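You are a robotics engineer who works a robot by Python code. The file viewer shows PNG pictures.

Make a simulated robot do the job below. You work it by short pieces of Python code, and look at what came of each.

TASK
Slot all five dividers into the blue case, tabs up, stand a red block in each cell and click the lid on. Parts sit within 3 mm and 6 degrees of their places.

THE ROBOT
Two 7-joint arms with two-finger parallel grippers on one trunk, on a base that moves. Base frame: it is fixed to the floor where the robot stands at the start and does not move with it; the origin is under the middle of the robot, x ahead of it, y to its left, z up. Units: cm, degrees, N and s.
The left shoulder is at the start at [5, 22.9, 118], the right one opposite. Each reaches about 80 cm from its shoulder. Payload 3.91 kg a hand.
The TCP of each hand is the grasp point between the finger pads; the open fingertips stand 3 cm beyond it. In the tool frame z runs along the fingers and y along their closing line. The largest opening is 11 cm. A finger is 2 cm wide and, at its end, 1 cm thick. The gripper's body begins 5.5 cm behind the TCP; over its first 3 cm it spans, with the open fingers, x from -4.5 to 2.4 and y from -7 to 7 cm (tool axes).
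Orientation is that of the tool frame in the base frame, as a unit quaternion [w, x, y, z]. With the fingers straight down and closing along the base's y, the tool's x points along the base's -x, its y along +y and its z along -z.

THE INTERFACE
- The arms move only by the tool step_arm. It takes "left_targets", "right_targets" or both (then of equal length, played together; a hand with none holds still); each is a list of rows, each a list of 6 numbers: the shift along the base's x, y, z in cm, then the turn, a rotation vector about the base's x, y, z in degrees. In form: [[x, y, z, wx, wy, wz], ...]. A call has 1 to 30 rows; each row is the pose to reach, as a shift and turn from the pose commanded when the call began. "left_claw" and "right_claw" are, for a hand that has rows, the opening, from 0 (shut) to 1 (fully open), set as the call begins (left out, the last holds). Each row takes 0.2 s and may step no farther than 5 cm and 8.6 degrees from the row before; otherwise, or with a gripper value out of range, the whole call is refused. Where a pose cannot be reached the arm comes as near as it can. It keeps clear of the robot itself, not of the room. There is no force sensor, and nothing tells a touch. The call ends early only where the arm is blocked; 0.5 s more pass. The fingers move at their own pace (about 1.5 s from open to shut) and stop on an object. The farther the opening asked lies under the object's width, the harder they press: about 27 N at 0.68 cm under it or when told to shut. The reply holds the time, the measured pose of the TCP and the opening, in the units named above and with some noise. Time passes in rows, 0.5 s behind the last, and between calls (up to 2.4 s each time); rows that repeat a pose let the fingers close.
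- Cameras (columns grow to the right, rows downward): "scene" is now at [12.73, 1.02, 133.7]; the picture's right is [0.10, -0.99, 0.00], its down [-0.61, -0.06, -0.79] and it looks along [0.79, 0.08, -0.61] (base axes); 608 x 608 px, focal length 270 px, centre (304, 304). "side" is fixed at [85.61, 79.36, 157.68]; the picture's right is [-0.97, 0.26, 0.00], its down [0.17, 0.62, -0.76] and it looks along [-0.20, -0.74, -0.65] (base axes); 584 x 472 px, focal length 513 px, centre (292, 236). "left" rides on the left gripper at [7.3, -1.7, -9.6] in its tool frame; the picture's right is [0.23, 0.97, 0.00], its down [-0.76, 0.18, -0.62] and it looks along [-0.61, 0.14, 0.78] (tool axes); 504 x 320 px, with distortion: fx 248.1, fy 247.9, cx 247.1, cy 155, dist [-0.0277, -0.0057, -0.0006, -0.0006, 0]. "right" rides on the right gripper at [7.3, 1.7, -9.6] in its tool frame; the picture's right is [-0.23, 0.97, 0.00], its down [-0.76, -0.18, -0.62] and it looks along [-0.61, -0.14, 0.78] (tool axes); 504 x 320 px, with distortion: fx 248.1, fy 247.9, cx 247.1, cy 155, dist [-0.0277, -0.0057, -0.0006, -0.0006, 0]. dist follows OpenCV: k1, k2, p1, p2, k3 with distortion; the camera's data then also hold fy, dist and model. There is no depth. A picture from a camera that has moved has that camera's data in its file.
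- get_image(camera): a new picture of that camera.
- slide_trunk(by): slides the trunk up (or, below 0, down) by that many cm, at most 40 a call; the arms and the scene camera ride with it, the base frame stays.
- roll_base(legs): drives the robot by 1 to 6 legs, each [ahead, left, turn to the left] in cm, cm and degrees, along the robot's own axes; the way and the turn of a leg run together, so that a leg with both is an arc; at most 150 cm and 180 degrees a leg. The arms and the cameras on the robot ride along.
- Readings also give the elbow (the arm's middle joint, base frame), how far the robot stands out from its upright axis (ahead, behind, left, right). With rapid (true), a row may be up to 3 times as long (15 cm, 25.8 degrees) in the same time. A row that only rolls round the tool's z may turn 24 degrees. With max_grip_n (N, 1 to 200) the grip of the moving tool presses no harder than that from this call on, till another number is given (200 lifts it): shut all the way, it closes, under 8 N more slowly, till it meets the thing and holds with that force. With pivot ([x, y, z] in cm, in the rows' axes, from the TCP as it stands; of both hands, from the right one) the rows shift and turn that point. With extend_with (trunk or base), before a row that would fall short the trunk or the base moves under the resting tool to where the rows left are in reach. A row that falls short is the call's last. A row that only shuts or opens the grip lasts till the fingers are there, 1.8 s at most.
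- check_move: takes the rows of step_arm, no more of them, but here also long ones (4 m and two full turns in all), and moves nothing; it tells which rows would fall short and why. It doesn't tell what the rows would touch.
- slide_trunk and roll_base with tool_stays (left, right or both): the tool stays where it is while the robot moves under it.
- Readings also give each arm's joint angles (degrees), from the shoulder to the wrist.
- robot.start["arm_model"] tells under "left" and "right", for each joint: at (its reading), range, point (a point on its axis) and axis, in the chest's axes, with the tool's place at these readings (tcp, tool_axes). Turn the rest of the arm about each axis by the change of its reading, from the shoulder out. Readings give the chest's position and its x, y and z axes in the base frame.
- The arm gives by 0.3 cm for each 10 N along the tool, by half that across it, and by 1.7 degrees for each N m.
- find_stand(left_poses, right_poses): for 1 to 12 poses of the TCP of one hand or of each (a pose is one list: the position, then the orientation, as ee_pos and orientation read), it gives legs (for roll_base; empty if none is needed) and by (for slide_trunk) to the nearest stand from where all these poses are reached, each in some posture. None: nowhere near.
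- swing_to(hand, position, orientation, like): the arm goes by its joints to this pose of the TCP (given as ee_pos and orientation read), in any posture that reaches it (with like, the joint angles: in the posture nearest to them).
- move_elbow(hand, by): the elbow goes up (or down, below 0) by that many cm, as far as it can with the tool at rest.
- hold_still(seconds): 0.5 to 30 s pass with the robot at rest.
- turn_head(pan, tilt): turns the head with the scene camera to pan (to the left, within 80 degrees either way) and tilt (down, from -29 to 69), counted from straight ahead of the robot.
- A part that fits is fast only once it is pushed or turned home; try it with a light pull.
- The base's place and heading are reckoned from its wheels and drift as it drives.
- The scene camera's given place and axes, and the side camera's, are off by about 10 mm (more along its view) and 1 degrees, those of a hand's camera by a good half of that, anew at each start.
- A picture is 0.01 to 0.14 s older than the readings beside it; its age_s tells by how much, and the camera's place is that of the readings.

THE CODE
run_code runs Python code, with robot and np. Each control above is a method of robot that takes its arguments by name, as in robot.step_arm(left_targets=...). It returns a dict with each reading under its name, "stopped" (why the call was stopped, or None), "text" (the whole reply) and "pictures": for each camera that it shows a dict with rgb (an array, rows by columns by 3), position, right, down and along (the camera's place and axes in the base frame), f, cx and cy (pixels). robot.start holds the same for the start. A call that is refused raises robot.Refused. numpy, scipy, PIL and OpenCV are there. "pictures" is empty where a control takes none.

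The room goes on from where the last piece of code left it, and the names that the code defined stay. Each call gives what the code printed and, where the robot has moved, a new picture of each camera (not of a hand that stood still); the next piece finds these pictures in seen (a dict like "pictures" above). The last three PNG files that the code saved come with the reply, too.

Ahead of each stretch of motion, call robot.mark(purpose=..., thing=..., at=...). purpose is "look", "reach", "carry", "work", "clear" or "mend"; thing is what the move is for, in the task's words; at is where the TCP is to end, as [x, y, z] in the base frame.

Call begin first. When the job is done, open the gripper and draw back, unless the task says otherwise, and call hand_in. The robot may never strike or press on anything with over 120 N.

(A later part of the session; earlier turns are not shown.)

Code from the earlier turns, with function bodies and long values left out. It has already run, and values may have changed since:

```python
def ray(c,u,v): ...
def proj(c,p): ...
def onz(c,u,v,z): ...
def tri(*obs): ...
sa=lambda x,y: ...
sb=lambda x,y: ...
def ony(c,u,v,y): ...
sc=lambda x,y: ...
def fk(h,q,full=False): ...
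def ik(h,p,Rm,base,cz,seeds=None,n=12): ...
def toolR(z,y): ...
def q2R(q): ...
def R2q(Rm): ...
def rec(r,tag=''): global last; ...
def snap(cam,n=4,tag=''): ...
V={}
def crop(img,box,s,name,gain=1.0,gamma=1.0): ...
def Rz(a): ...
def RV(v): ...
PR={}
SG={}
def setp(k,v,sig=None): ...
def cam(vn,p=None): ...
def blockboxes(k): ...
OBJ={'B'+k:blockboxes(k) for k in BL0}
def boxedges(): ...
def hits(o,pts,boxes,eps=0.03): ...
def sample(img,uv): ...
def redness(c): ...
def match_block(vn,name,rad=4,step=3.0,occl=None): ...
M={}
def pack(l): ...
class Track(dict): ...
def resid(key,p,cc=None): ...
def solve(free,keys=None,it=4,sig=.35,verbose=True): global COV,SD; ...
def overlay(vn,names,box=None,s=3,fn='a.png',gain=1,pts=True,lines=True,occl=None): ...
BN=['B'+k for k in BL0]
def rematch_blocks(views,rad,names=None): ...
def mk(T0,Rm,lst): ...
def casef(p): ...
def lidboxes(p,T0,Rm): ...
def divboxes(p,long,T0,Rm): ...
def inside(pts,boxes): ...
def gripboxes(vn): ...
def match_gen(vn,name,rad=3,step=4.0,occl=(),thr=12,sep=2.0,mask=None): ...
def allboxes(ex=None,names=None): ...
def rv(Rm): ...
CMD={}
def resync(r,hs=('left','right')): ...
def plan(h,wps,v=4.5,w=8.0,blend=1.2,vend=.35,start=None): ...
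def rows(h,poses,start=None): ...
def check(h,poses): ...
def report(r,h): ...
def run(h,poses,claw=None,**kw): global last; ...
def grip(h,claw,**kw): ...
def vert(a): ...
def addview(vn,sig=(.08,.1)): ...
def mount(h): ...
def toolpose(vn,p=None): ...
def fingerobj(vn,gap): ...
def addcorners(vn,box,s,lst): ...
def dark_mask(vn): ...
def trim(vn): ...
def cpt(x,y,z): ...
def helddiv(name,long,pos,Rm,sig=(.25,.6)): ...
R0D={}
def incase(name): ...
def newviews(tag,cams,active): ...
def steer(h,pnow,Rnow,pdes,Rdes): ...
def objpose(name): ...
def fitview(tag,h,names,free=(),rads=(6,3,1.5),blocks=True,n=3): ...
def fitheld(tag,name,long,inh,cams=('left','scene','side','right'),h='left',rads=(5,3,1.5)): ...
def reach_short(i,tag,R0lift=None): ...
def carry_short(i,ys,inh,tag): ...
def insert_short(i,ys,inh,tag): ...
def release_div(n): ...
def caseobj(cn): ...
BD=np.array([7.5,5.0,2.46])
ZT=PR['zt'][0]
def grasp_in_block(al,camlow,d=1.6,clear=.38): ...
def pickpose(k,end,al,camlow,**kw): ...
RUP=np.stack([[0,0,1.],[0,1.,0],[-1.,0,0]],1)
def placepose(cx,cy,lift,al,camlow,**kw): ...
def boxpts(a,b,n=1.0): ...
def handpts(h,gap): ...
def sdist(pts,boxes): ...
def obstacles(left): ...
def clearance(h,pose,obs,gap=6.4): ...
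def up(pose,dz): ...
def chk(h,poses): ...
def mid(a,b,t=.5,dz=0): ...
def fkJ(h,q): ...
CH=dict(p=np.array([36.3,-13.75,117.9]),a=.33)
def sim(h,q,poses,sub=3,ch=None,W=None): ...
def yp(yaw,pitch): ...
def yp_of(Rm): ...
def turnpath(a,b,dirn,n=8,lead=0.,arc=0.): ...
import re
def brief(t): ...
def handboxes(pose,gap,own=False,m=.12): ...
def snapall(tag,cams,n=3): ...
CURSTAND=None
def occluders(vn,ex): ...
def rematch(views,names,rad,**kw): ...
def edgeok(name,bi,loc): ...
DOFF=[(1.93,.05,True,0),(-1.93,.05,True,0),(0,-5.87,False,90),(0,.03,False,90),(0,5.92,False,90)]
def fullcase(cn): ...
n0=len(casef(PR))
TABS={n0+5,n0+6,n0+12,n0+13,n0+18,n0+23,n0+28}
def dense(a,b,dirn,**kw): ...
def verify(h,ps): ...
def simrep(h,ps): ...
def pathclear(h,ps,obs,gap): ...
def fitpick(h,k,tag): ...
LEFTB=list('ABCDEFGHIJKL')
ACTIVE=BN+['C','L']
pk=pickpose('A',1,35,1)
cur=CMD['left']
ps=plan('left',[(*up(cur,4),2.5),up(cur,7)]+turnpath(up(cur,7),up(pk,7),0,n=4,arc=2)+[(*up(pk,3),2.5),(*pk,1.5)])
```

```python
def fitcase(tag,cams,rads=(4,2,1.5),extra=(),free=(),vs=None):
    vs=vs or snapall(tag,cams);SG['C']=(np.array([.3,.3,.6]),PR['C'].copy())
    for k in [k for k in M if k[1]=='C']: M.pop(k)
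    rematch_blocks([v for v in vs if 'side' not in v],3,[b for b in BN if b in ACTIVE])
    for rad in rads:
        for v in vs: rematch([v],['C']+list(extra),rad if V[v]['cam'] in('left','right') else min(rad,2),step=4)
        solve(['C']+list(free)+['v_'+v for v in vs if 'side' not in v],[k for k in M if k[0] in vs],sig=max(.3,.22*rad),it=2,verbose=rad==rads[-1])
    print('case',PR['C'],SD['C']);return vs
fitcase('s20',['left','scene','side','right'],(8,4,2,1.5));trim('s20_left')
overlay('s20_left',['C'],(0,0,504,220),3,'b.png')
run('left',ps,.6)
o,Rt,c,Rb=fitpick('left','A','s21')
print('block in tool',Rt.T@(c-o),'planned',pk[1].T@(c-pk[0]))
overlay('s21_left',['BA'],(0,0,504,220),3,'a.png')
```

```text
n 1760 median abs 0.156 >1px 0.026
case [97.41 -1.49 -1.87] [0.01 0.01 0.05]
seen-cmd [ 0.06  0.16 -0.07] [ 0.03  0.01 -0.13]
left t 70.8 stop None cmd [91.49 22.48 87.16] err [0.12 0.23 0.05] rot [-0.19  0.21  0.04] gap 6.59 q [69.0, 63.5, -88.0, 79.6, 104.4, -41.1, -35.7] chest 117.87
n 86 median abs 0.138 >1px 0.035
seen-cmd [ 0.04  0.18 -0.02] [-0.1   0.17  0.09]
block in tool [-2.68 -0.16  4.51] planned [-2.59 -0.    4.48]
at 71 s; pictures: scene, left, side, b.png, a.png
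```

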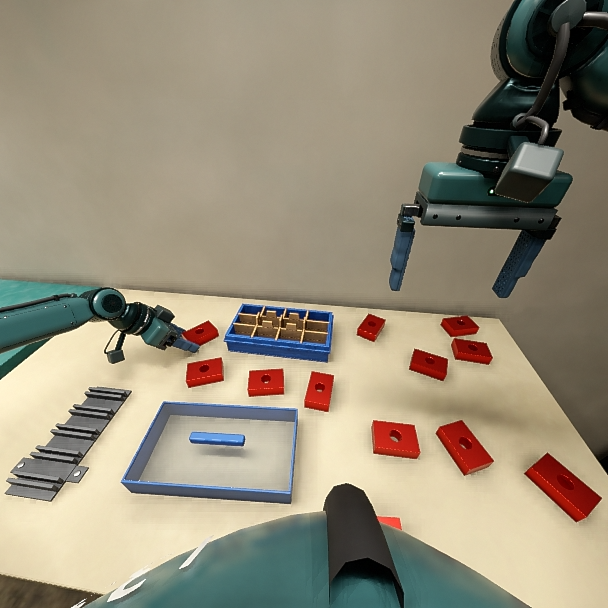

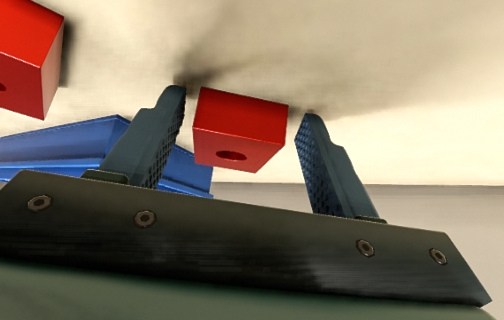

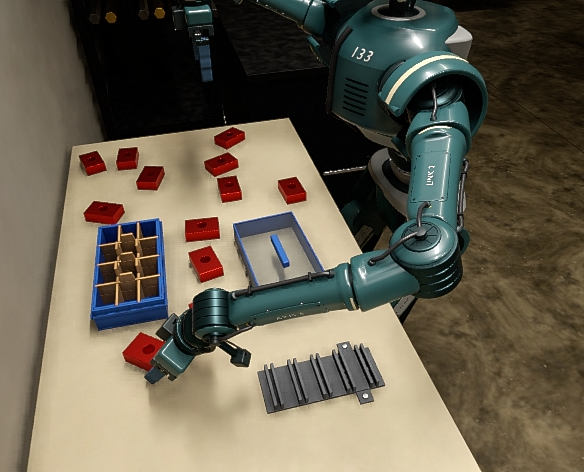

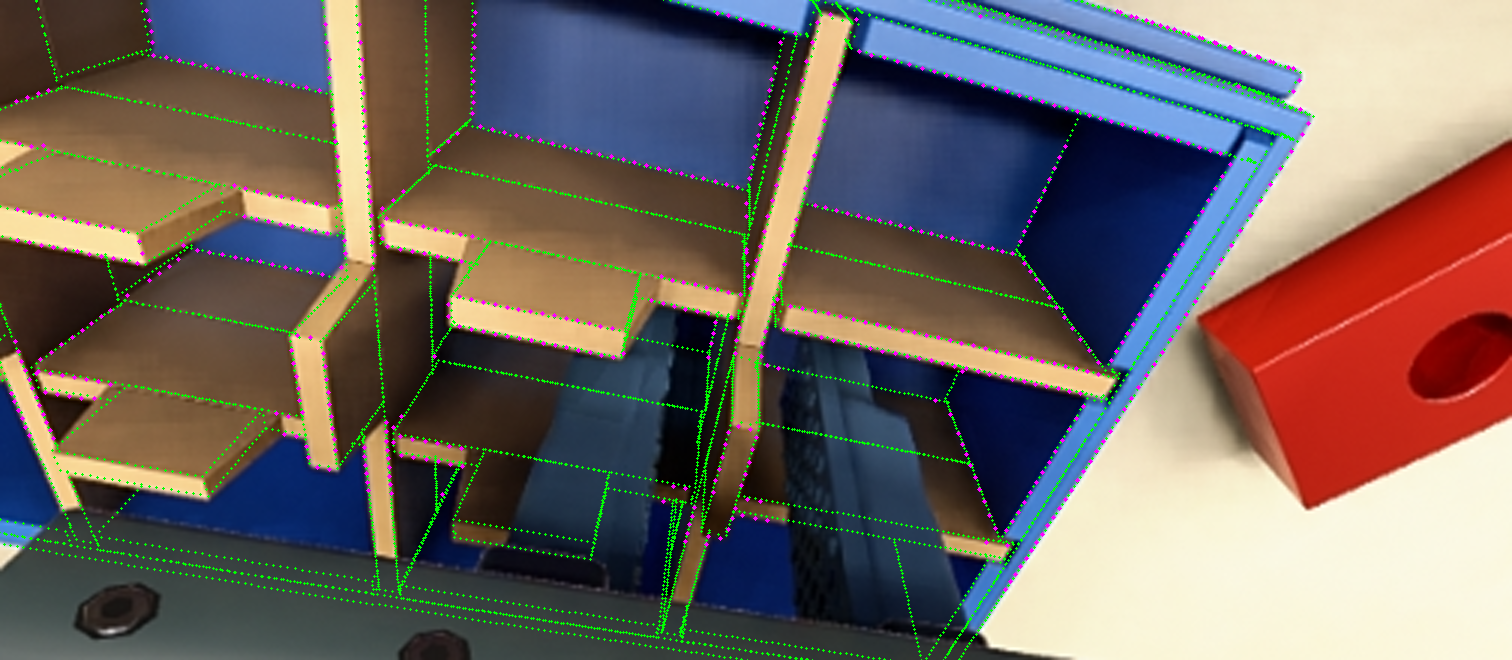

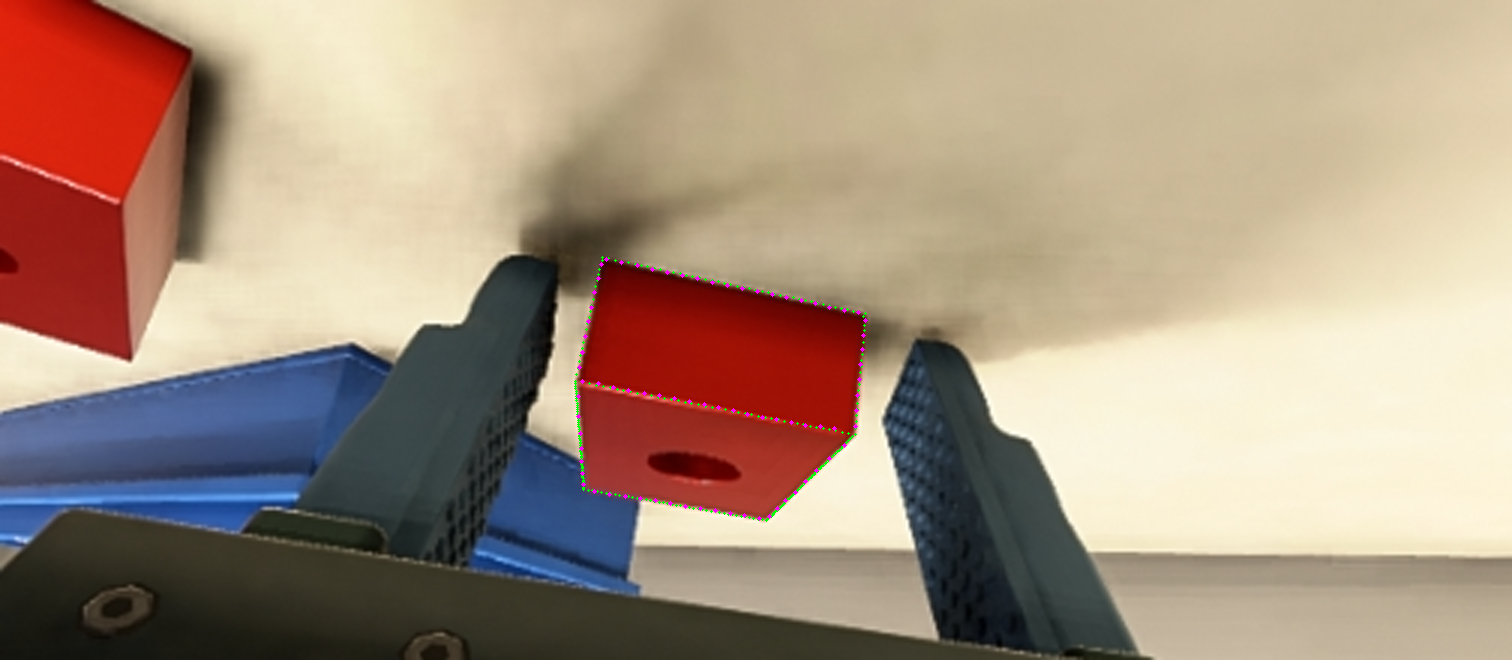

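```python
def heldblock(name,c,Rb,sig=(.2,1.5)):
    setp(name,np.r_[c,0,0,0],[sig[0]]*3+[sig[1]]*3);R0D[name]=Rb
    OBJ[name]=lambda p:[(p[name][:3].copy(),RV(p[name][3:])@Rb,p['bd']/2)]
def closeon(h,k,pk,o,Rt,c):
    p,Rm=CMD[h];d=pk[0]-o
    r=run(h,[(p+np.clip(d,-.5,.5),Rm)],0)
    if r[h+'_finger_gap']>5.15: r=grip(h,0)
    assert 4.6<r[h+'_finger_gap']<5.15
    ACTIVE.remove('B'+k);LEFTB.remove(k)
def carry(h,k,al,cell,dirn,d=1.6,zc=103,lead=0.,arc=0.,go=True):
    cur=CMD[h];hov=placepose(*cell,7.4,al,1,d=d);a=(np.r_[cur[0][:2],zc-6],cur[1]);b=(np.r_[hov[0][:2],zc],hov[1])
    tp=turnpath(a,b,dirn,n=8,lead=lead);tp=[(np.r_[p[:2],min(zc+arc,zc-6+3*(i+1))] if i<7 else p,Rm) for i,(p,Rm) in enumerate(tp)]
    ps=plan(h,[(*up(cur,2),2),a]+tp+[(*hov,2)])
    simrep(h,ps);t=check(h,ps+[placepose(*cell,0,al,1,d=d)]);print(len(ps),brief(t))
    if go:
        assert 'every row' in t
        robot.mark(purpose='carry',thing='red block',at=list(placepose(*cell,0,al,1,d=d)[0].round(1)))
        r=run(h,ps);print('elbow',r[h+'_elbow'])
    return ps
def fitheldblock(h,k,tag,al,d=1.6,cams=None,inh=None):
    cams=cams or [h,'scene','side'];name='H'+k+tag;ACTIVE.append(name);vs=snapall(tag,cams);ACTIVE.remove(name)
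    o,Rt=toolpose(tag+'_'+h)
    if inh is None:
        t,Rg=grasp_in_block(al,1,d=d);inh=(-Rg.T@t,Rg.T)
    heldblock(name,o+Rt@inh[0],Rt@inh[1]);SG['v_'+tag+'_'+h]=(np.array([.12]*3+[.12]*3),np.zeros(6))
    fitcase(tag,cams,(6,3,1.5),[name],[name],vs)
    c,Rb=objpose(name);Rc_=Rz(PR['C'][2]);o,Rt=trim(tag+'_'+h)
    print('block bottom in case',Rc_.T@(c-Rb[:,0]*3.75-cpt(0,0,0)),'rot',rv(Rc_.T@Rb@RUP.T),'sd',SD[name],'in hand',Rt.T@(c-o),'nominal',inh[0])
    overlay(tag+'_'+h,['C',name]+[a for a in ACTIVE if a[0]=='P'],(40,0,464,230),3,'a.png',occl=occluders(tag+'_'+h,None))
    return name,(Rt.T@(c-o),Rt.T@Rb)
closeon('left','A',pk,o,Rt,c)
carry('left','A',35,(3.9,8.85),-1)
name,inh=fitheldblock('left','A','s22',35)
```

```text
left t 71.7 stop None cmd [91.46 22.3  87.18] err [0.09 0.11 0.08] rot [-0.19  0.21  0.04] gap 4.95 q [69.0, 63.7, -88.1, 80.4, 103.7, -40.8, -34.7] chest 117.87
sim end [  93.   44. -107.   97.   34.  -49. -101.] elbow [ 65.  30. 119.] min elbow z 112.5 err 0.0
28 ok
left t 77.9 stop None cmd [99.41  7.3  99.91] err [0.15 0.2  0.15] rot [-0.32  0.08 -0.24] gap 4.95 q [93.2, 44.3, -107.2, 97.0, 34.1, -48.6, -100.7] chest 118.0
elbow [64.69, 29.51, 118.45]
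n 860 median abs 0.131 >1px 0.005
case [97.4  -1.54 -1.94] [0.01 0.02 0.05]
seen-cmd [-0.03 -0.06 -0.08] [-0.5  -0.02 -0.2 ]
block bottom in case [3.83 8.78 7.62] rot [-0.39 -0.19 -0.2 ] sd [0.02 0.03 0.04 0.46 0.14 0.27] in hand [-2.64 -0.01  4.44] nominal [-2.59  0.    4.48]
at 78 s; pictures: scene, left, side, a.png
```

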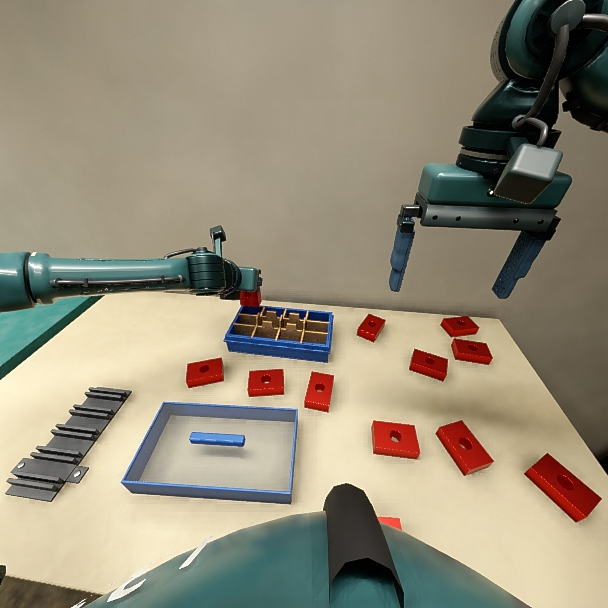

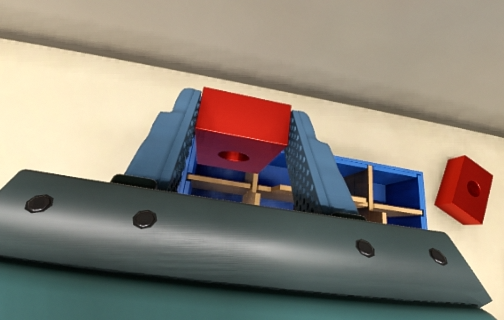

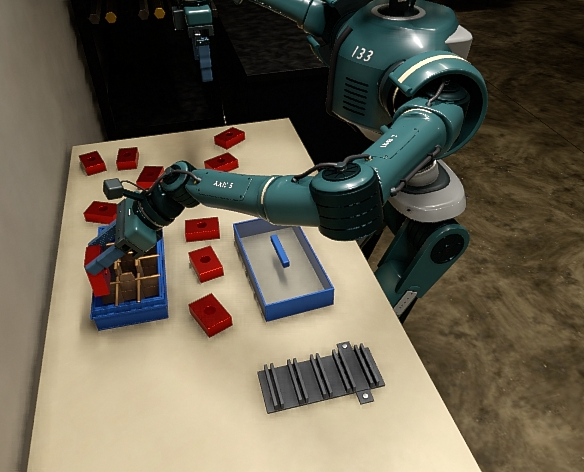

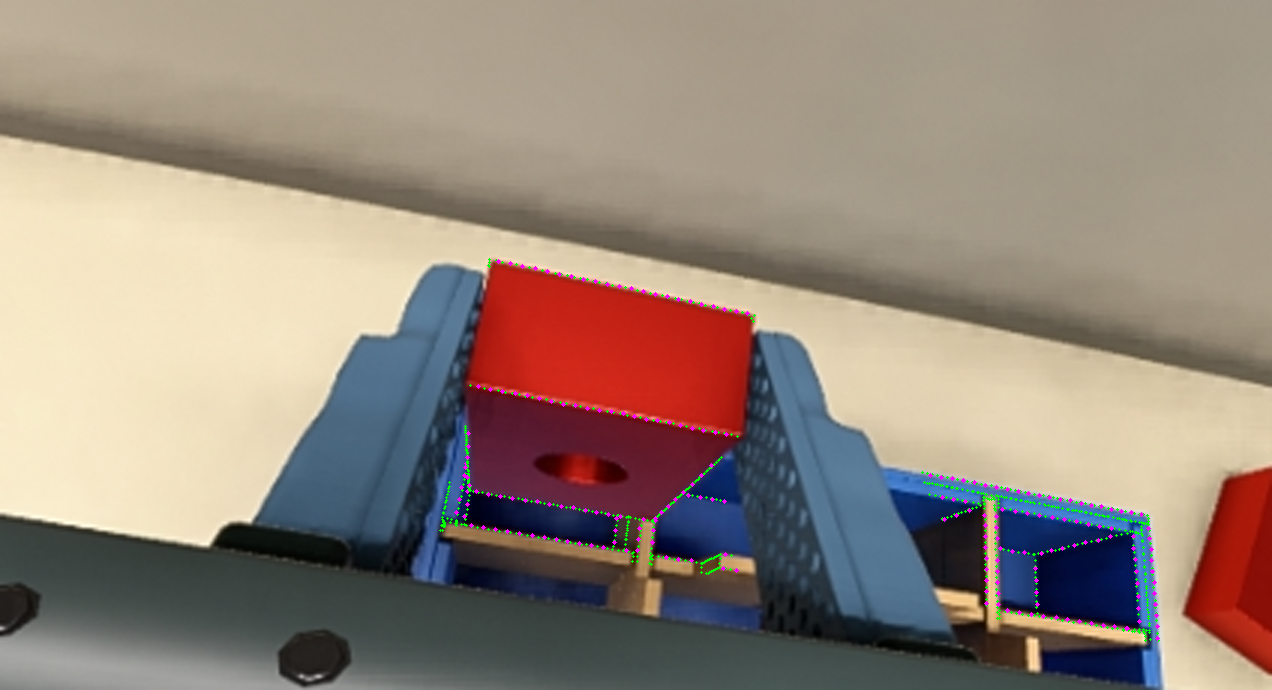

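```python
def blockat(cell,zb): return cpt(cell[0],cell[1]+.02,zb+3.75),Rz(PR['C'][2])@RUP
def lower(h,name,cell,lift):
    c,Rb=objpose(name);a,b,c_=[steer(h,c,Rb,*blockat(cell,z)) for z in(7.2,4.2,.32+lift)]
    ps=plan(h,[(*a,.6),(*b,1.2),(*c_,1.6)],blend=.9);verify(h,ps)
    return run(h,ps)
cur=CMD['left']
for cx in(3.9,0,-3.9):
    print(cx,[brief(chk('left',[placepose(cx,cy,8,35,1),placepose(cx,cy,0,35,1)])) for cy in(8.85,2.95,-2.95,-8.85)])
r=lower('left',name,(3.9,8.85),-.03)
name,inh=fitheldblock('left','A','s23',35,inh=inh)
```

```text
3.9 ['ok', 'ok', 'ok', 'ok']
0 ['ok', 'ok', 'ok', 'ok']
-3.9 ['ok', 'ok', 'ok', 'ok']
left t 79.9 stop None cmd [99.51  7.32 92.59] err [0.08 0.21 0.13] rot [-0.11 -0.21  0.14] gap 4.95 q [83.7, 41.8, -107.5, 91.9, 22.6, -45.9, -93.6] chest 118.01
n 915 median abs 0.137 >1px 0.013
case [97.4  -1.54 -1.84] [0.01 0.02 0.08]
seen-cmd [-0.12  0.12  0.02] [-0.01 -0.38  0.28]
block bottom in case [3.88 9.11 0.4 ] rot [ 0.33 -0.51  0.29] sd [0.09 0.07 0.08 0.95 0.81 0.5 ] in hand [-2.64 -0.    4.45] nominal [-2.64 -0.01  4.44]
at 80 s; pictures: scene, left, side, a.png
```

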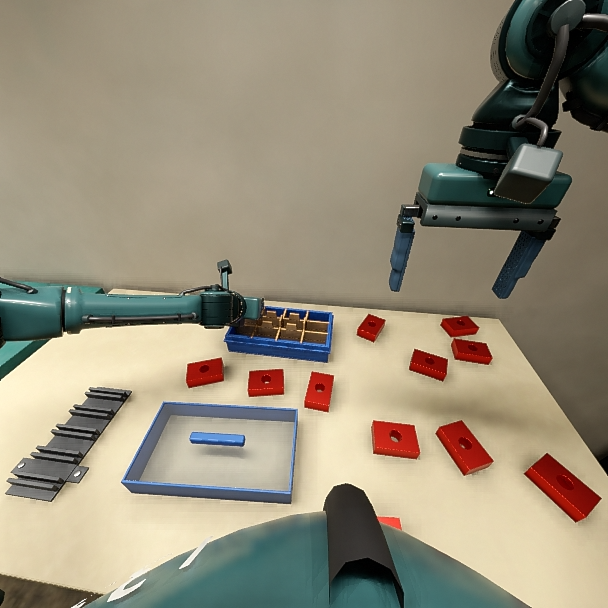

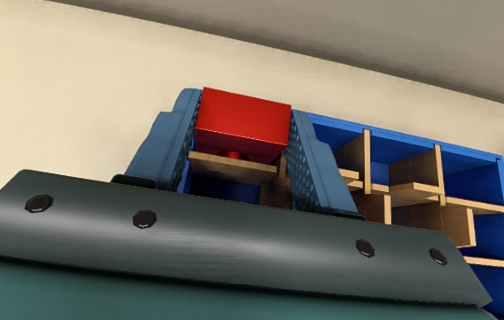

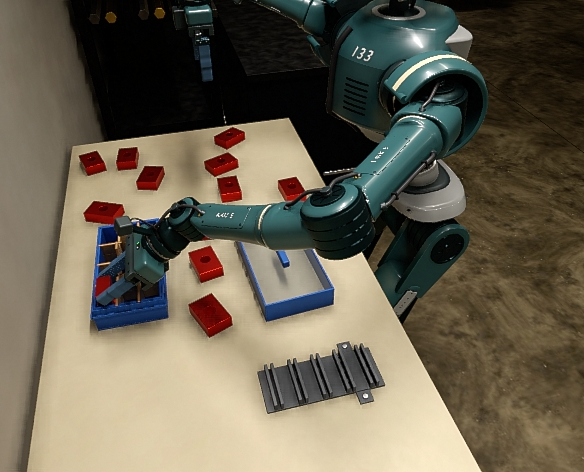

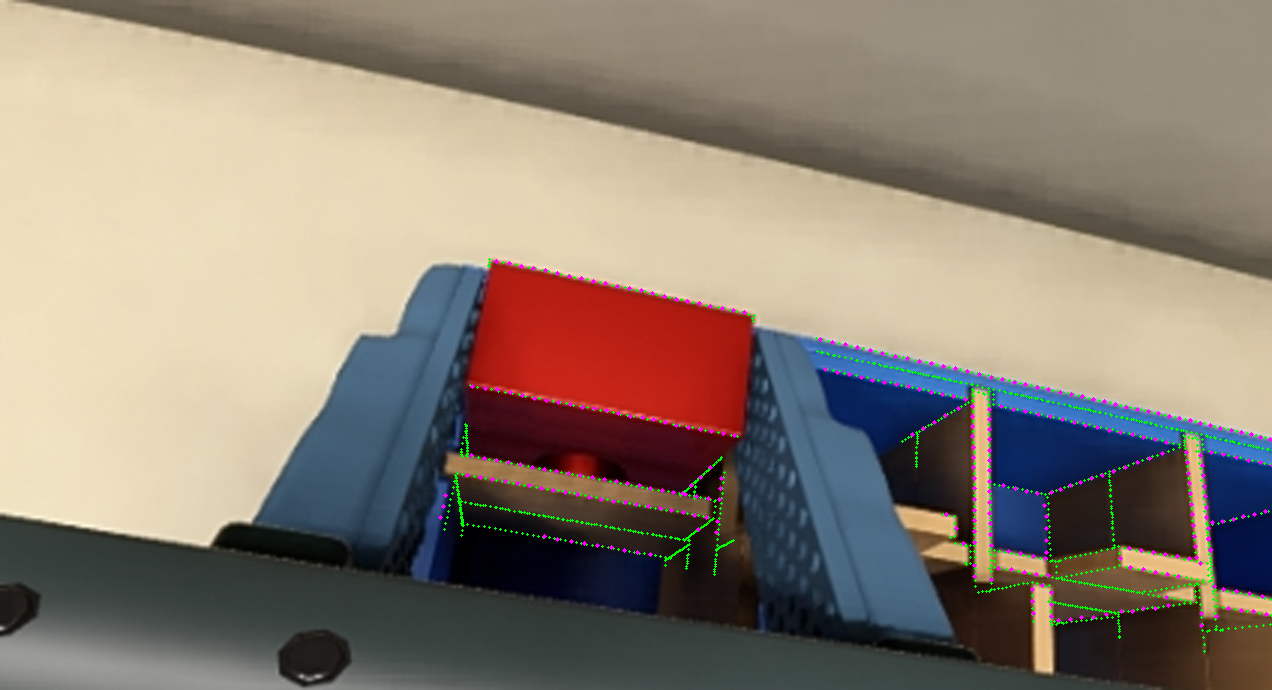

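```python
FILLED=[]
def placedblock(cell):
    nm='P%d'%len(FILLED);FILLED.append(cell);setp(nm,[cell[0],cell[1],0,0],[.3,.2,2,.2])
    def f(p):
        Rc_=Rz(p['C'][2]);x,y,a,dz=p[nm];return [(np.r_[p['C'][:2],p['zt'][0]]+Rc_@[x,y,.33+3.745+dz],Rc_@Rz(a)@RUP,p['bd']/2)]
    OBJ[nm]=f;ACTIVE.append(nm);return nm
def obs_now(ex=''): return obstacles([x for x in LEFTB if x not in ex])+[b for a in ACTIVE if a[0]=='P' for b in OBJ[a](PR)]
def letgo(h,cell):
    robot.mark(purpose='clear',thing='red block',at=list((CMD[h][0]+[0,0,5]).round(1)))
    r=grip(h,.6)
    if r[h+'_finger_gap']<6: r=grip(h,.6)
    return placedblock(cell)
def reach_block(h,k,end,al,dirn,d=1.6,rise=5,go=True,lead=0.,zc=100,pre=None,claw=.6):
    pk=pickpose(k,end,al,1,d=d);cur=CMD[h];a=up(cur,rise);b=up(pk,6)
    tp=turnpath(a,b,dirn,n=8,lead=lead)
    tp=[(np.r_[p[:2],max(p[2],min(zc,a[0][2]+2*(i+1),b[0][2]+3*(7-i)))],Rm) for i,(p,Rm) in enumerate(tp)]
    ps=plan(h,(pre or [(*up(cur,2.5),2),a])+tp+[(*up(pk,2.5),2.5),(*pk,1.4)])
    cl=pathclear(h,ps,obs_now(k),6.6);print(len(ps),cl);simrep(h,ps);t=check(h,ps);print(brief(t))
    if go:
        assert 'every row' in t and cl.min()>.15
        robot.mark(purpose='reach',thing='red block',at=list(pk[0].round(1)));run(h,ps,claw)
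    return pk
def look_pick(h,k,tag,pk):
    o,Rt,c,Rb=fitpick(h,k,tag);print('block in tool',Rt.T@(c-o),'planned',pk[1].T@(c-pk[0]),'yaw off',rv(Rt@pk[1].T))
    overlay(tag+'_'+h,['B'+k],(40,0,464,230),2,'b.png');return o,Rt,c
nm=letgo('left',(3.9,8.85))
fitcase('s24',['left','side'],(4,2,1.5),[nm],[nm]);print(PR[nm],SD[nm])
pk=reach_block('left','B',1,35,1)
o,Rt,c=look_pick('left','B','s25',pk)
```

```text
left t 80.5 stop None cmd [99.51  7.32 92.59] err [0.2  0.22 0.02] rot [-0.06 -0.21  0.03] gap 6.57 q [83.5, 41.8, -107.5, 91.9, 22.5, -45.9, -93.5] chest 118.0
n 522 median abs 0.216 >1px 0.023
case [97.38 -1.54 -1.92] [0.02 0.03 0.08]
[ 3.85  8.74  0.18 -0.01] [0.02 0.02 0.21 0.05]
26 [0.5 0.7 2.5 4.1 4.8 5.3 5.7 6.  6.4 6.8 7.1 7.7 7.9 7.9 7.9 7.7 7.4 7.  6.7 6.4 5.2 4.1 3.1 1.5 0.7 0.4]
sim end [ 69.  72. -92.  95. 114. -47. -62.] elbow [ 52.  38. 114.] min elbow z 113.8 err 0.0
ok
left t 86.2 stop None cmd [82.   17.75 87.16] err [0.28 0.12 0.05] rot [0.24 0.03 0.05] gap 6.57 q [70.1, 71.4, -92.4, 94.7, 114.0, -47.7, -61.5] chest 117.71
n 99 median abs 0.188 >1px 0.04
seen-cmd [ 0.22  0.18 -0.06] [0.06 0.08 0.13]
block in tool [-2.71 -0.28  4.47] planned [-2.59 -0.    4.48] yaw off [0.06 0.08 0.13]
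at 86 s; pictures: scene, left, side, b.png
```

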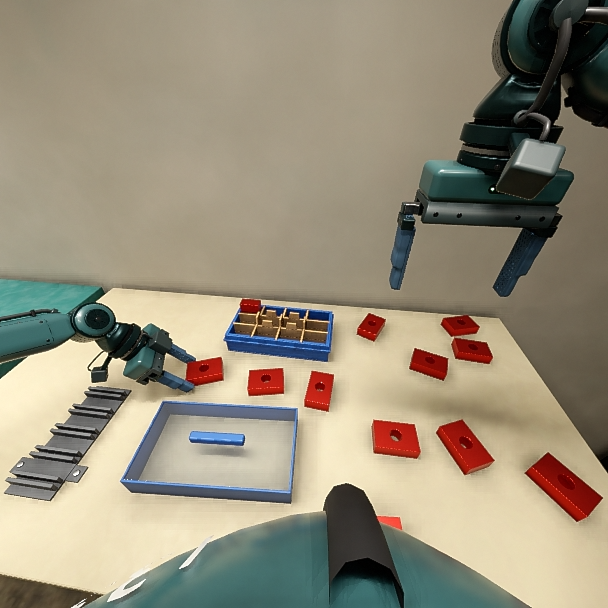

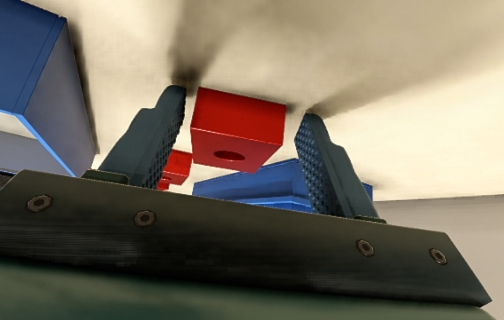

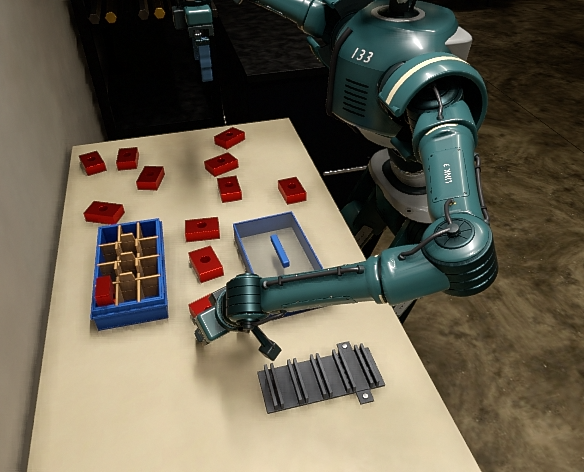

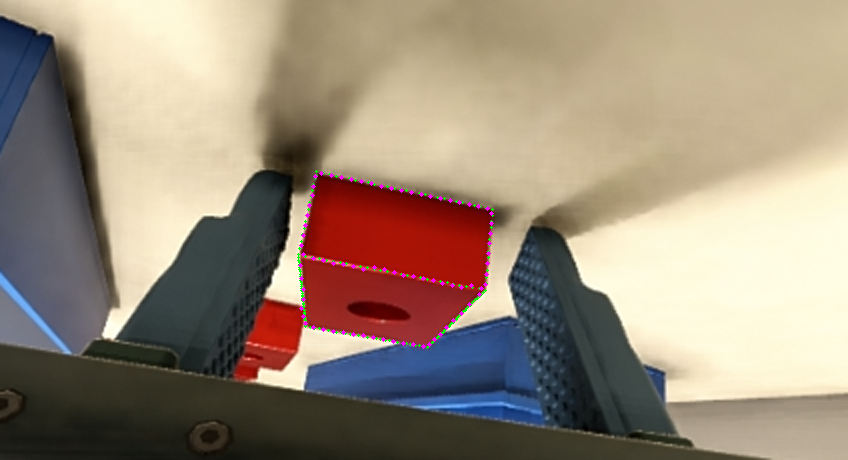

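```python
closeon('left','B',pk,o,Rt,c)
p,Rm=CMD['left'];CMD['left']=(p+[.05,.08,0],Rm)
carry('left','B',35,(0,8.85),-1)
name,inh=fitheldblock('left','B','s26',35)
```

```text
left t 87.1 stop None cmd [81.78 17.56 87.22] err [0.31 0.26 0.12] rot [0.23 0.08 0.2 ] gap 4.96 q [70.0, 71.8, -92.4, 95.7, 113.4, -47.2, -60.7] chest 117.71
sim end [  91.   50. -104.  108.   31.  -55.  -99.] elbow [ 63.  32. 118.] min elbow z 113.8 err 0.0
25 ok
left t 92.5 stop None cmd [95.5   7.38 99.91] err [0.08 0.16 0.14] rot [-0.12  0.08  0.18] gap 4.96 q [91.9, 49.5, -105.1, 107.3, 30.9, -54.6, -98.6] chest 117.68
elbow [62.58, 31.43, 117.86]
n 955 median abs 0.128 >1px 0.005
case [97.4  -1.54 -1.84] [0.01 0.02 0.04]
seen-cmd [-0.13  0.03 -0.11] [-0.31  0.12  0.16]
block bottom in case [-0.22  8.9   7.52] rot [0.22 0.16 0.18] sd [0.02 0.03 0.04 0.46 0.14 0.26] in hand [-2.69 -0.03  4.48] nominal [-2.59  0.    4.48]
at 93 s; pictures: scene, left, side, a.png
```

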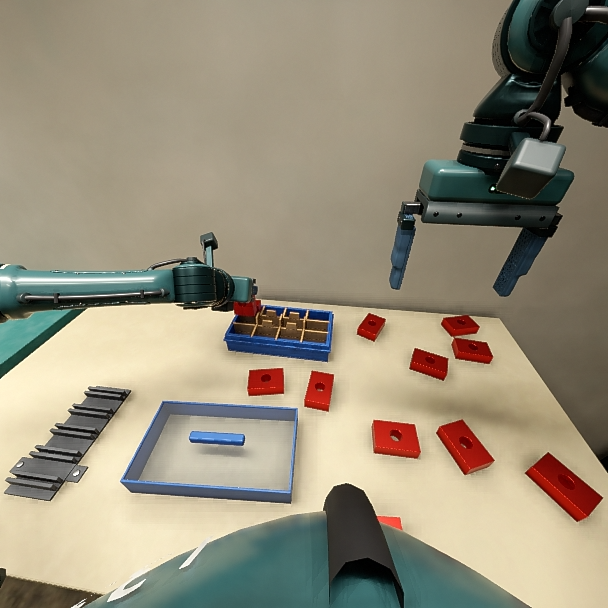

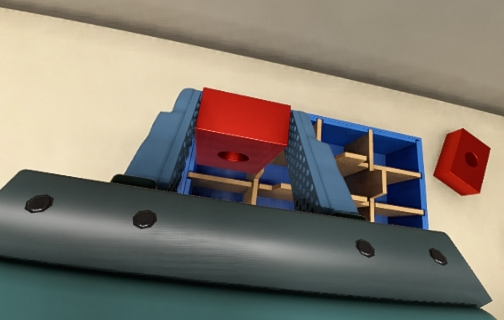

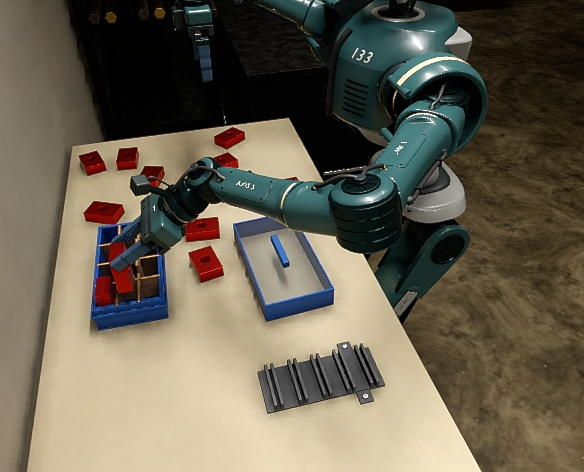

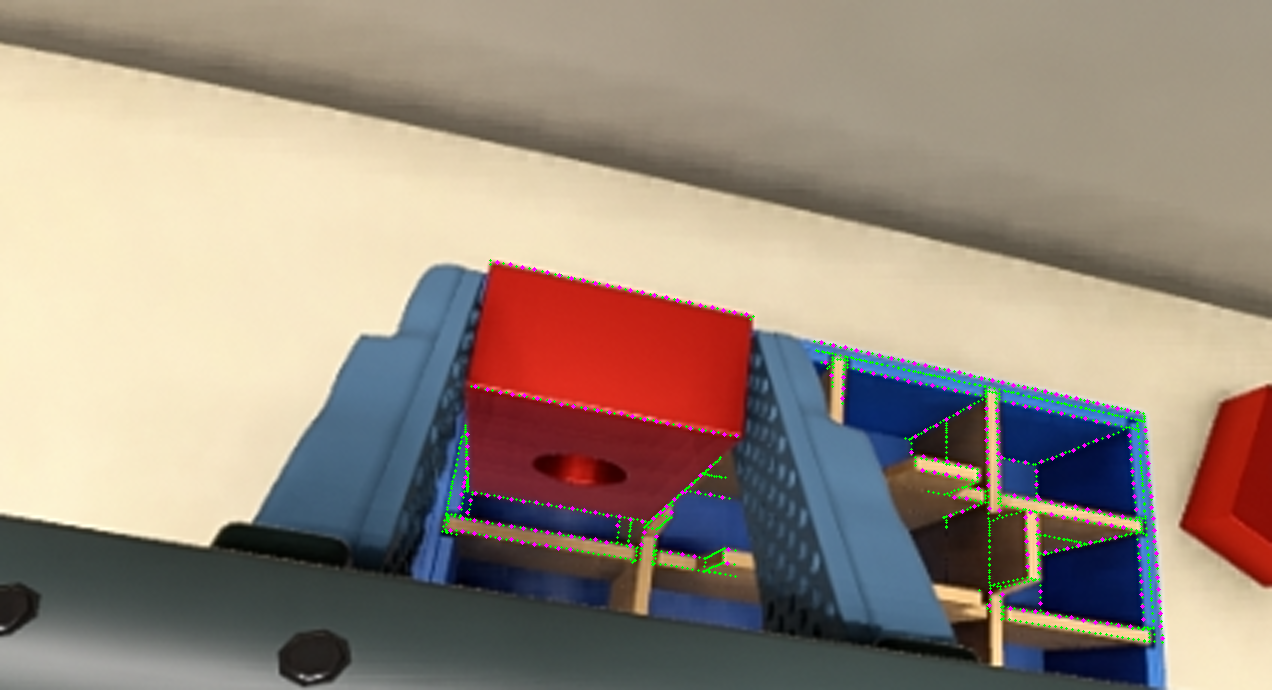

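```python
def liftfor(cell,inh):
    tips=np.array([[s,0,3.] for s in(1,-1)]);hb=((tips-inh[0])@inh[1])[:,0].min()+3.745   # lowest finger point above the block's bottom
    nb=any(abs(c[0]-cell[0])<1 and 1<abs(c[1]-cell[1])<7 for c in FILLED)
    lev=7.82+.2 if nb else 7.06+.2 if abs(cell[0])<1 else 0
    print('finger over bottom',round(hb,2),'level',lev);return max(-.03,lev-hb-.32)
def setdown(h,name,inh,cell,tag):
    lf=liftfor(cell,inh);r=lower(h,name,cell,lf)
    e=np.array(r[h+'_ee_pos'])-CMD[h][0]
    if e[2]>.55: raise RuntimeError('held up')
    nm=letgo(h,cell)
    fitcase(tag,[h,'side','scene'],(4,2,1.5),[nm],[nm]);print('lift',round(lf,2),'placed',PR[nm],SD[nm]);trim(tag+'_'+h)
    overlay(tag+'_'+h,['C']+[a for a in ACTIVE if a[0]=='P'],(40,0,464,230),3,'c.png',occl=occluders(tag+'_'+h,None))
setdown('left',name,inh,(0,8.85),'s27')
```

```text
finger over bottom 5.98 level 7.26
left t 94.2 stop None cmd [95.69  7.38 93.67] err [0.17 0.04 0.1 ] rot [ 0.05 -0.29 -0.05] gap 4.96 q [83.4, 47.4, -105.9, 102.8, 20.0, -50.9, -92.6] chest 117.69
left t 94.8 stop None cmd [95.69  7.38 93.67] err [ 0.27 -0.05 -0.13] rot [-0.   -0.28  0.05] gap 6.55 q [83.2, 47.3, -105.8, 102.7, 19.8, -50.8, -92.5] chest 117.68
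n 1078 median abs 0.154 >1px 0.021
case [97.4  -1.54 -1.86] [0.01 0.02 0.05]
lift 0.96 placed [ 0.01  8.72  0.37 -0.07] [0.04 0.01 0.57 0.04]
seen-cmd [-0.02 -0.1  -0.3 ] [-0.15 -0.4  -0.16]
at 95 s; pictures: scene, left, side, c.png
```

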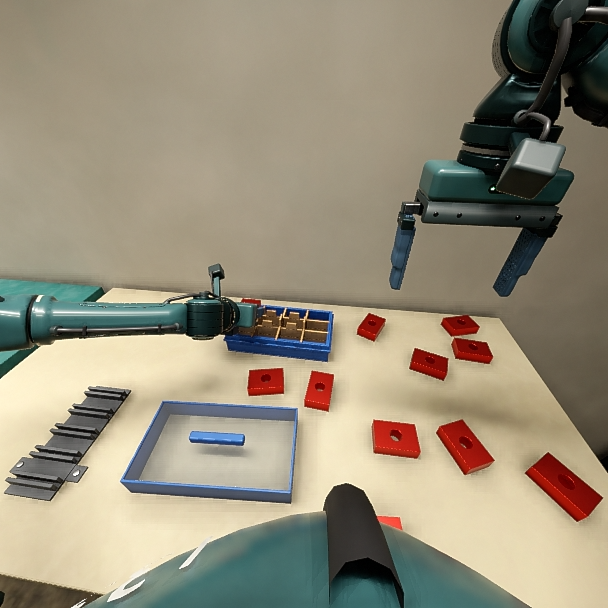

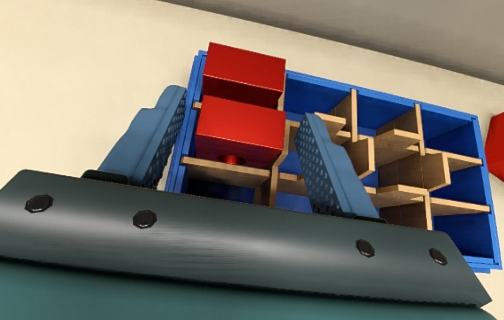

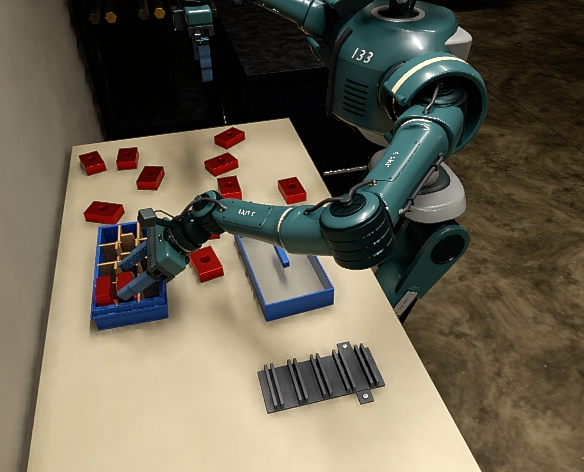

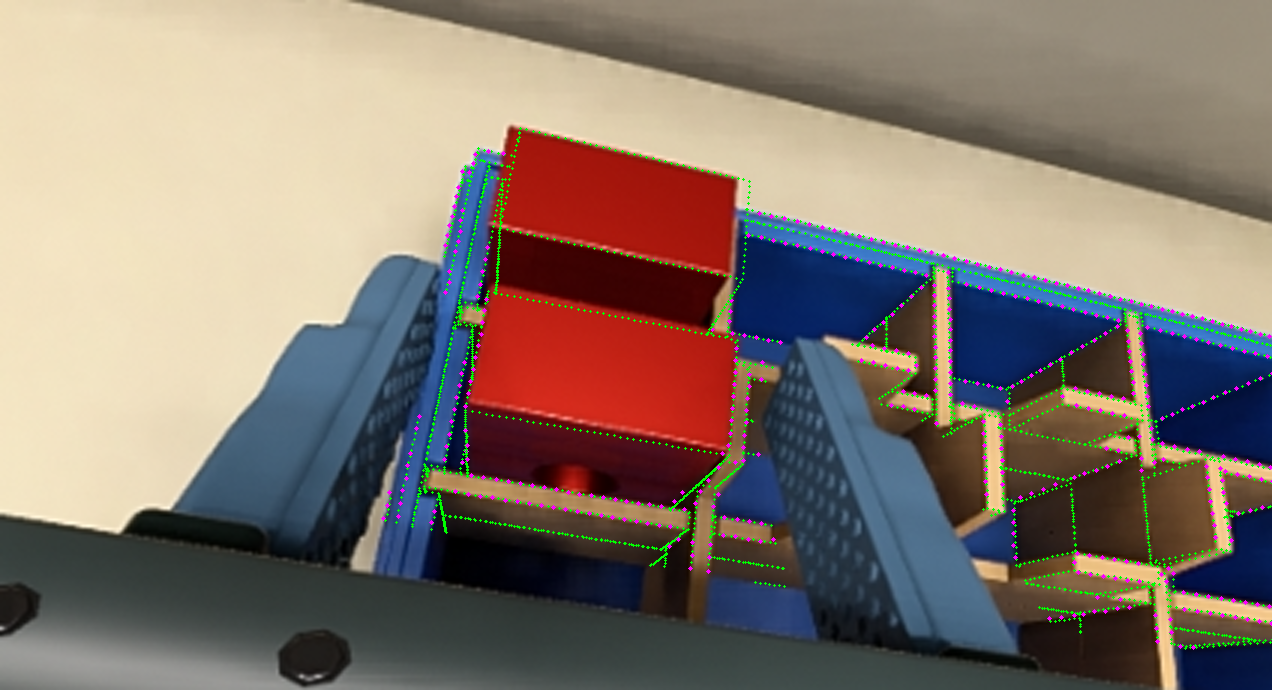

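```python
def setdown(h,name,inh,cell,tag):
    lf=liftfor(cell,inh);r=lower(h,name,cell,lf)
    e=np.array(r[h+'_ee_pos'])-CMD[h][0]
    if e[2]>.55: raise RuntimeError('held up')
    nm=letgo(h,cell);PN=[a for a in ACTIVE if a[0]=='P']
    vs=fitcase(tag,[h,'side','scene'],(4,2));refitP(vs,PN);trim(tag+'_'+h)
    overlay(tag+'_'+h,['C']+PN,(40,0,464,230),3,'c.png',occl=occluders(tag+'_'+h,None))
def refitP(vs,PN):
    for rad in(6,3,1.5):
        for v in vs: rematch([v],PN,rad if V[v]['cam'] in('left','right') else min(rad,2),step=4)
        solve(PN,[k for k in M if k[0] in vs and k[1] in PN],sig=max(.3,.25*rad),it=2,verbose=False)
    for n_,c_ in zip(PN,FILLED): print(n_,c_,'off',PR[n_]-[*c_,0,0],'sd',SD[n_])
refitP(['s27_left','s27_side','s27_scene'],['P0','P1'])
pk=reach_block('left','C',1,35,1)
o,Rt,c=look_pick('left','C','s28',pk)
```

```text
P0 (3.9, 8.85) off [-0.04  0.14  0.24 -0.01] sd [0.02 0.01 0.29 0.03]
P1 (0, 8.85) off [ 0.14 -0.12 -0.32 -0.04] sd [0.02 0.01 0.24 0.03]
25 [0.7 1.6 3.6 5.  5.5 5.7 5.9 6.1 6.3 6.4 6.6 6.8 7.1 7.3 7.5 7.  6.3 5.5 5.  4.  3.  2.  1.5 0.7 0.4]
sim end [ 65.  57. -85. 102.  97. -49. -44.] elbow [ 58.  34. 110.] min elbow z 110.1 err 0.0
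ok
left t 100.2 stop None cmd [81.7   3.86 87.16] err [ 0.11  0.22 -0.05] rot [0.   0.1  0.08] gap 6.55 q [64.3, 57.0, -84.7, 101.4, 97.4, -49.3, -44.7] chest 117.97
n 116 median abs 0.141 >1px 0.026
seen-cmd [ 0.01  0.24 -0.19] [-0.06  0.    0.25]
block in tool [-2.89 -0.08  4.46] planned [-2.59  0.    4.48] yaw off [-0.06  0.    0.25]
at 100 s; pictures: scene, left, side, b.png
```

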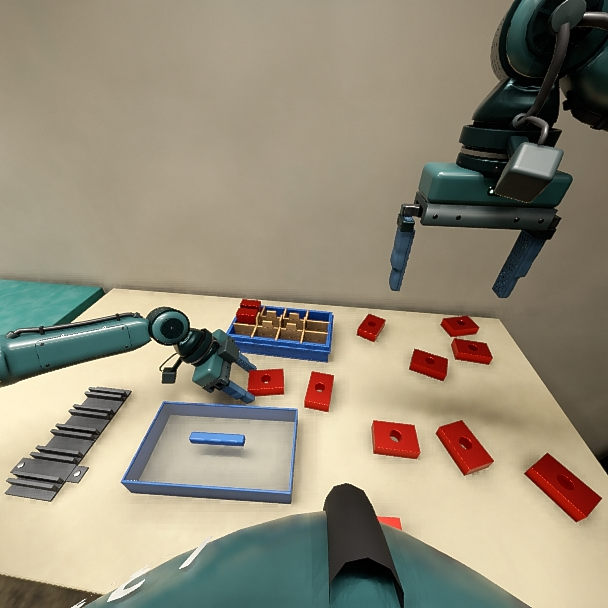

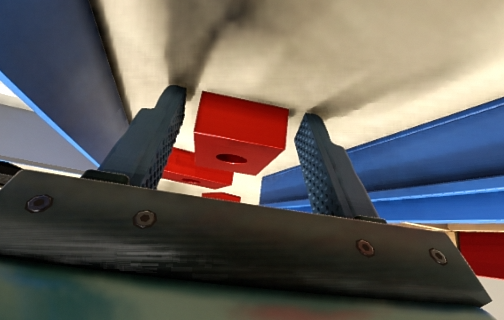

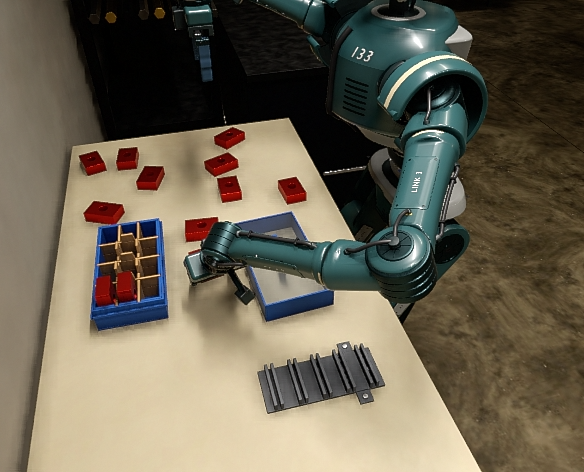

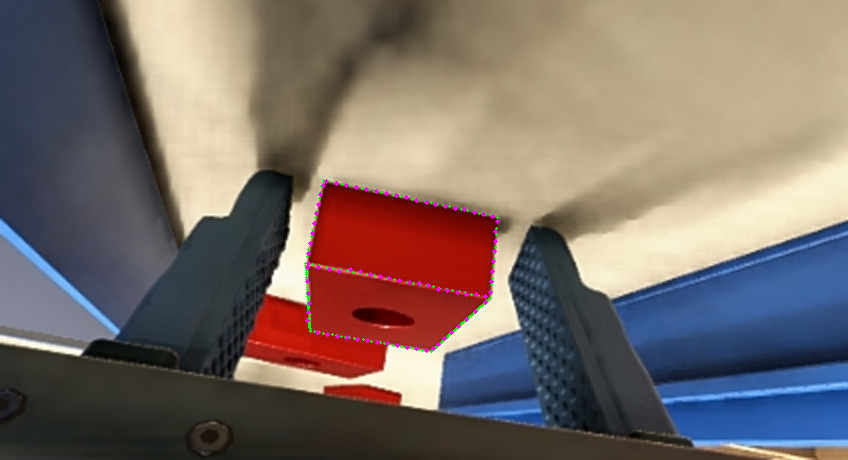

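```python
def carry(h,k,al,cell,dirn,d=1.6,zc=103,lead=0.,arc=0.,go=True):
    cur=CMD[h];hov=placepose(*cell,7.4,al,1,d=d);a=(np.r_[cur[0][:2],zc-7],cur[1]);b=(np.r_[hov[0][:2],zc],hov[1])
    tp=turnpath(a,b,dirn,n=8,lead=lead);tp=[(np.r_[p[:2],min(zc+arc,zc-7+3.5*(i+1))] if i<7 else p,Rm) for i,(p,Rm) in enumerate(tp)]
    ps=plan(h,[(*up(cur,2),2),a]+tp+[(*hov,2)])
    t_,Rg=grasp_in_block(al,1,d=d);bp=(boxpts(-BD/2,BD/2,.8)-t_)@Rg;obs=obs_now(k)
    cb=np.array([sdist(p+bp@Rm.T,obs) for p,Rm in ps]).round(1);ch_=pathclear(h,ps,obs,5.0);print('block',cb,'\nhand',ch_)
    simrep(h,ps);t=check(h,ps+[placepose(*cell,0,al,1,d=d)]);print(len(ps),brief(t))
    if go:
        assert 'every row' in t and cb.min()>.3 and ch_.min()>.1
        robot.mark(purpose='carry',thing='red block',at=list(placepose(*cell,0,al,1,d=d)[0].round(1)))
        r=run(h,ps);print('elbow',r[h+'_elbow'])
    return ps
closeon('left','C',pk,o,Rt,c)
carry('left','C',35,(3.9,-2.95),-1)
name,inh=fitheldblock('left','C','s29',35)
```

```text
left t 101.6 stop None cmd [81.69  3.62 87.36] err [0.01 0.07 0.07] rot [0.34 0.29 0.03] gap 4.95 q [64.7, 56.7, -84.8, 101.8, 96.8, -49.7, -43.6] chest 117.97
block [4.5 4.5 4.7 5.9 6.7 7.3 7.8 8.2 7.9 7.2 6.5 5.9 5.4 4.8 3.8 3.2 3.1 3.1 3.2 3.4 3.3 2.2 1.1 0.8] 
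hand [ 1.   2.6  3.9  6.   7.5  8.3  9.4 10.3 10.2  9.9  9.6  9.5  9.2  9.1  9.   9.   9.1  9.2  9.3  9.4  9.2  8.2  7.   6.7]
sim end [  93.   27. -107.   93.   34.  -60.  -92.] elbow [ 70.  21. 119.] min elbow z 110.2 err 0.0
24 ok
left t 106.9 stop None cmd [99.02 -4.55 99.91] err [0.15 0.19 0.16] rot [-0.33  0.08  0.01] gap 4.95 q [93.4, 27.0, -106.8, 93.3, 34.1, -59.3, -91.8] chest 117.77
elbow [69.72, 21.49, 119.11]
n 837 median abs 0.126 >1px 0.013
case [97.4  -1.55 -1.76] [0.01 0.02 0.05]
seen-cmd [-0.15 -0.04  0.03] [-0.48  0.06 -0.02]
block bottom in case [ 3.73 -3.02  7.7 ] rot [ 0.02 -0.09 -0.07] sd [0.02 0.03 0.04 0.35 0.15 0.24] in hand [-2.64 -0.02  4.49] nominal [-2.59  0.    4.48]
at 107 s; pictures: scene, left, side, a.png
```

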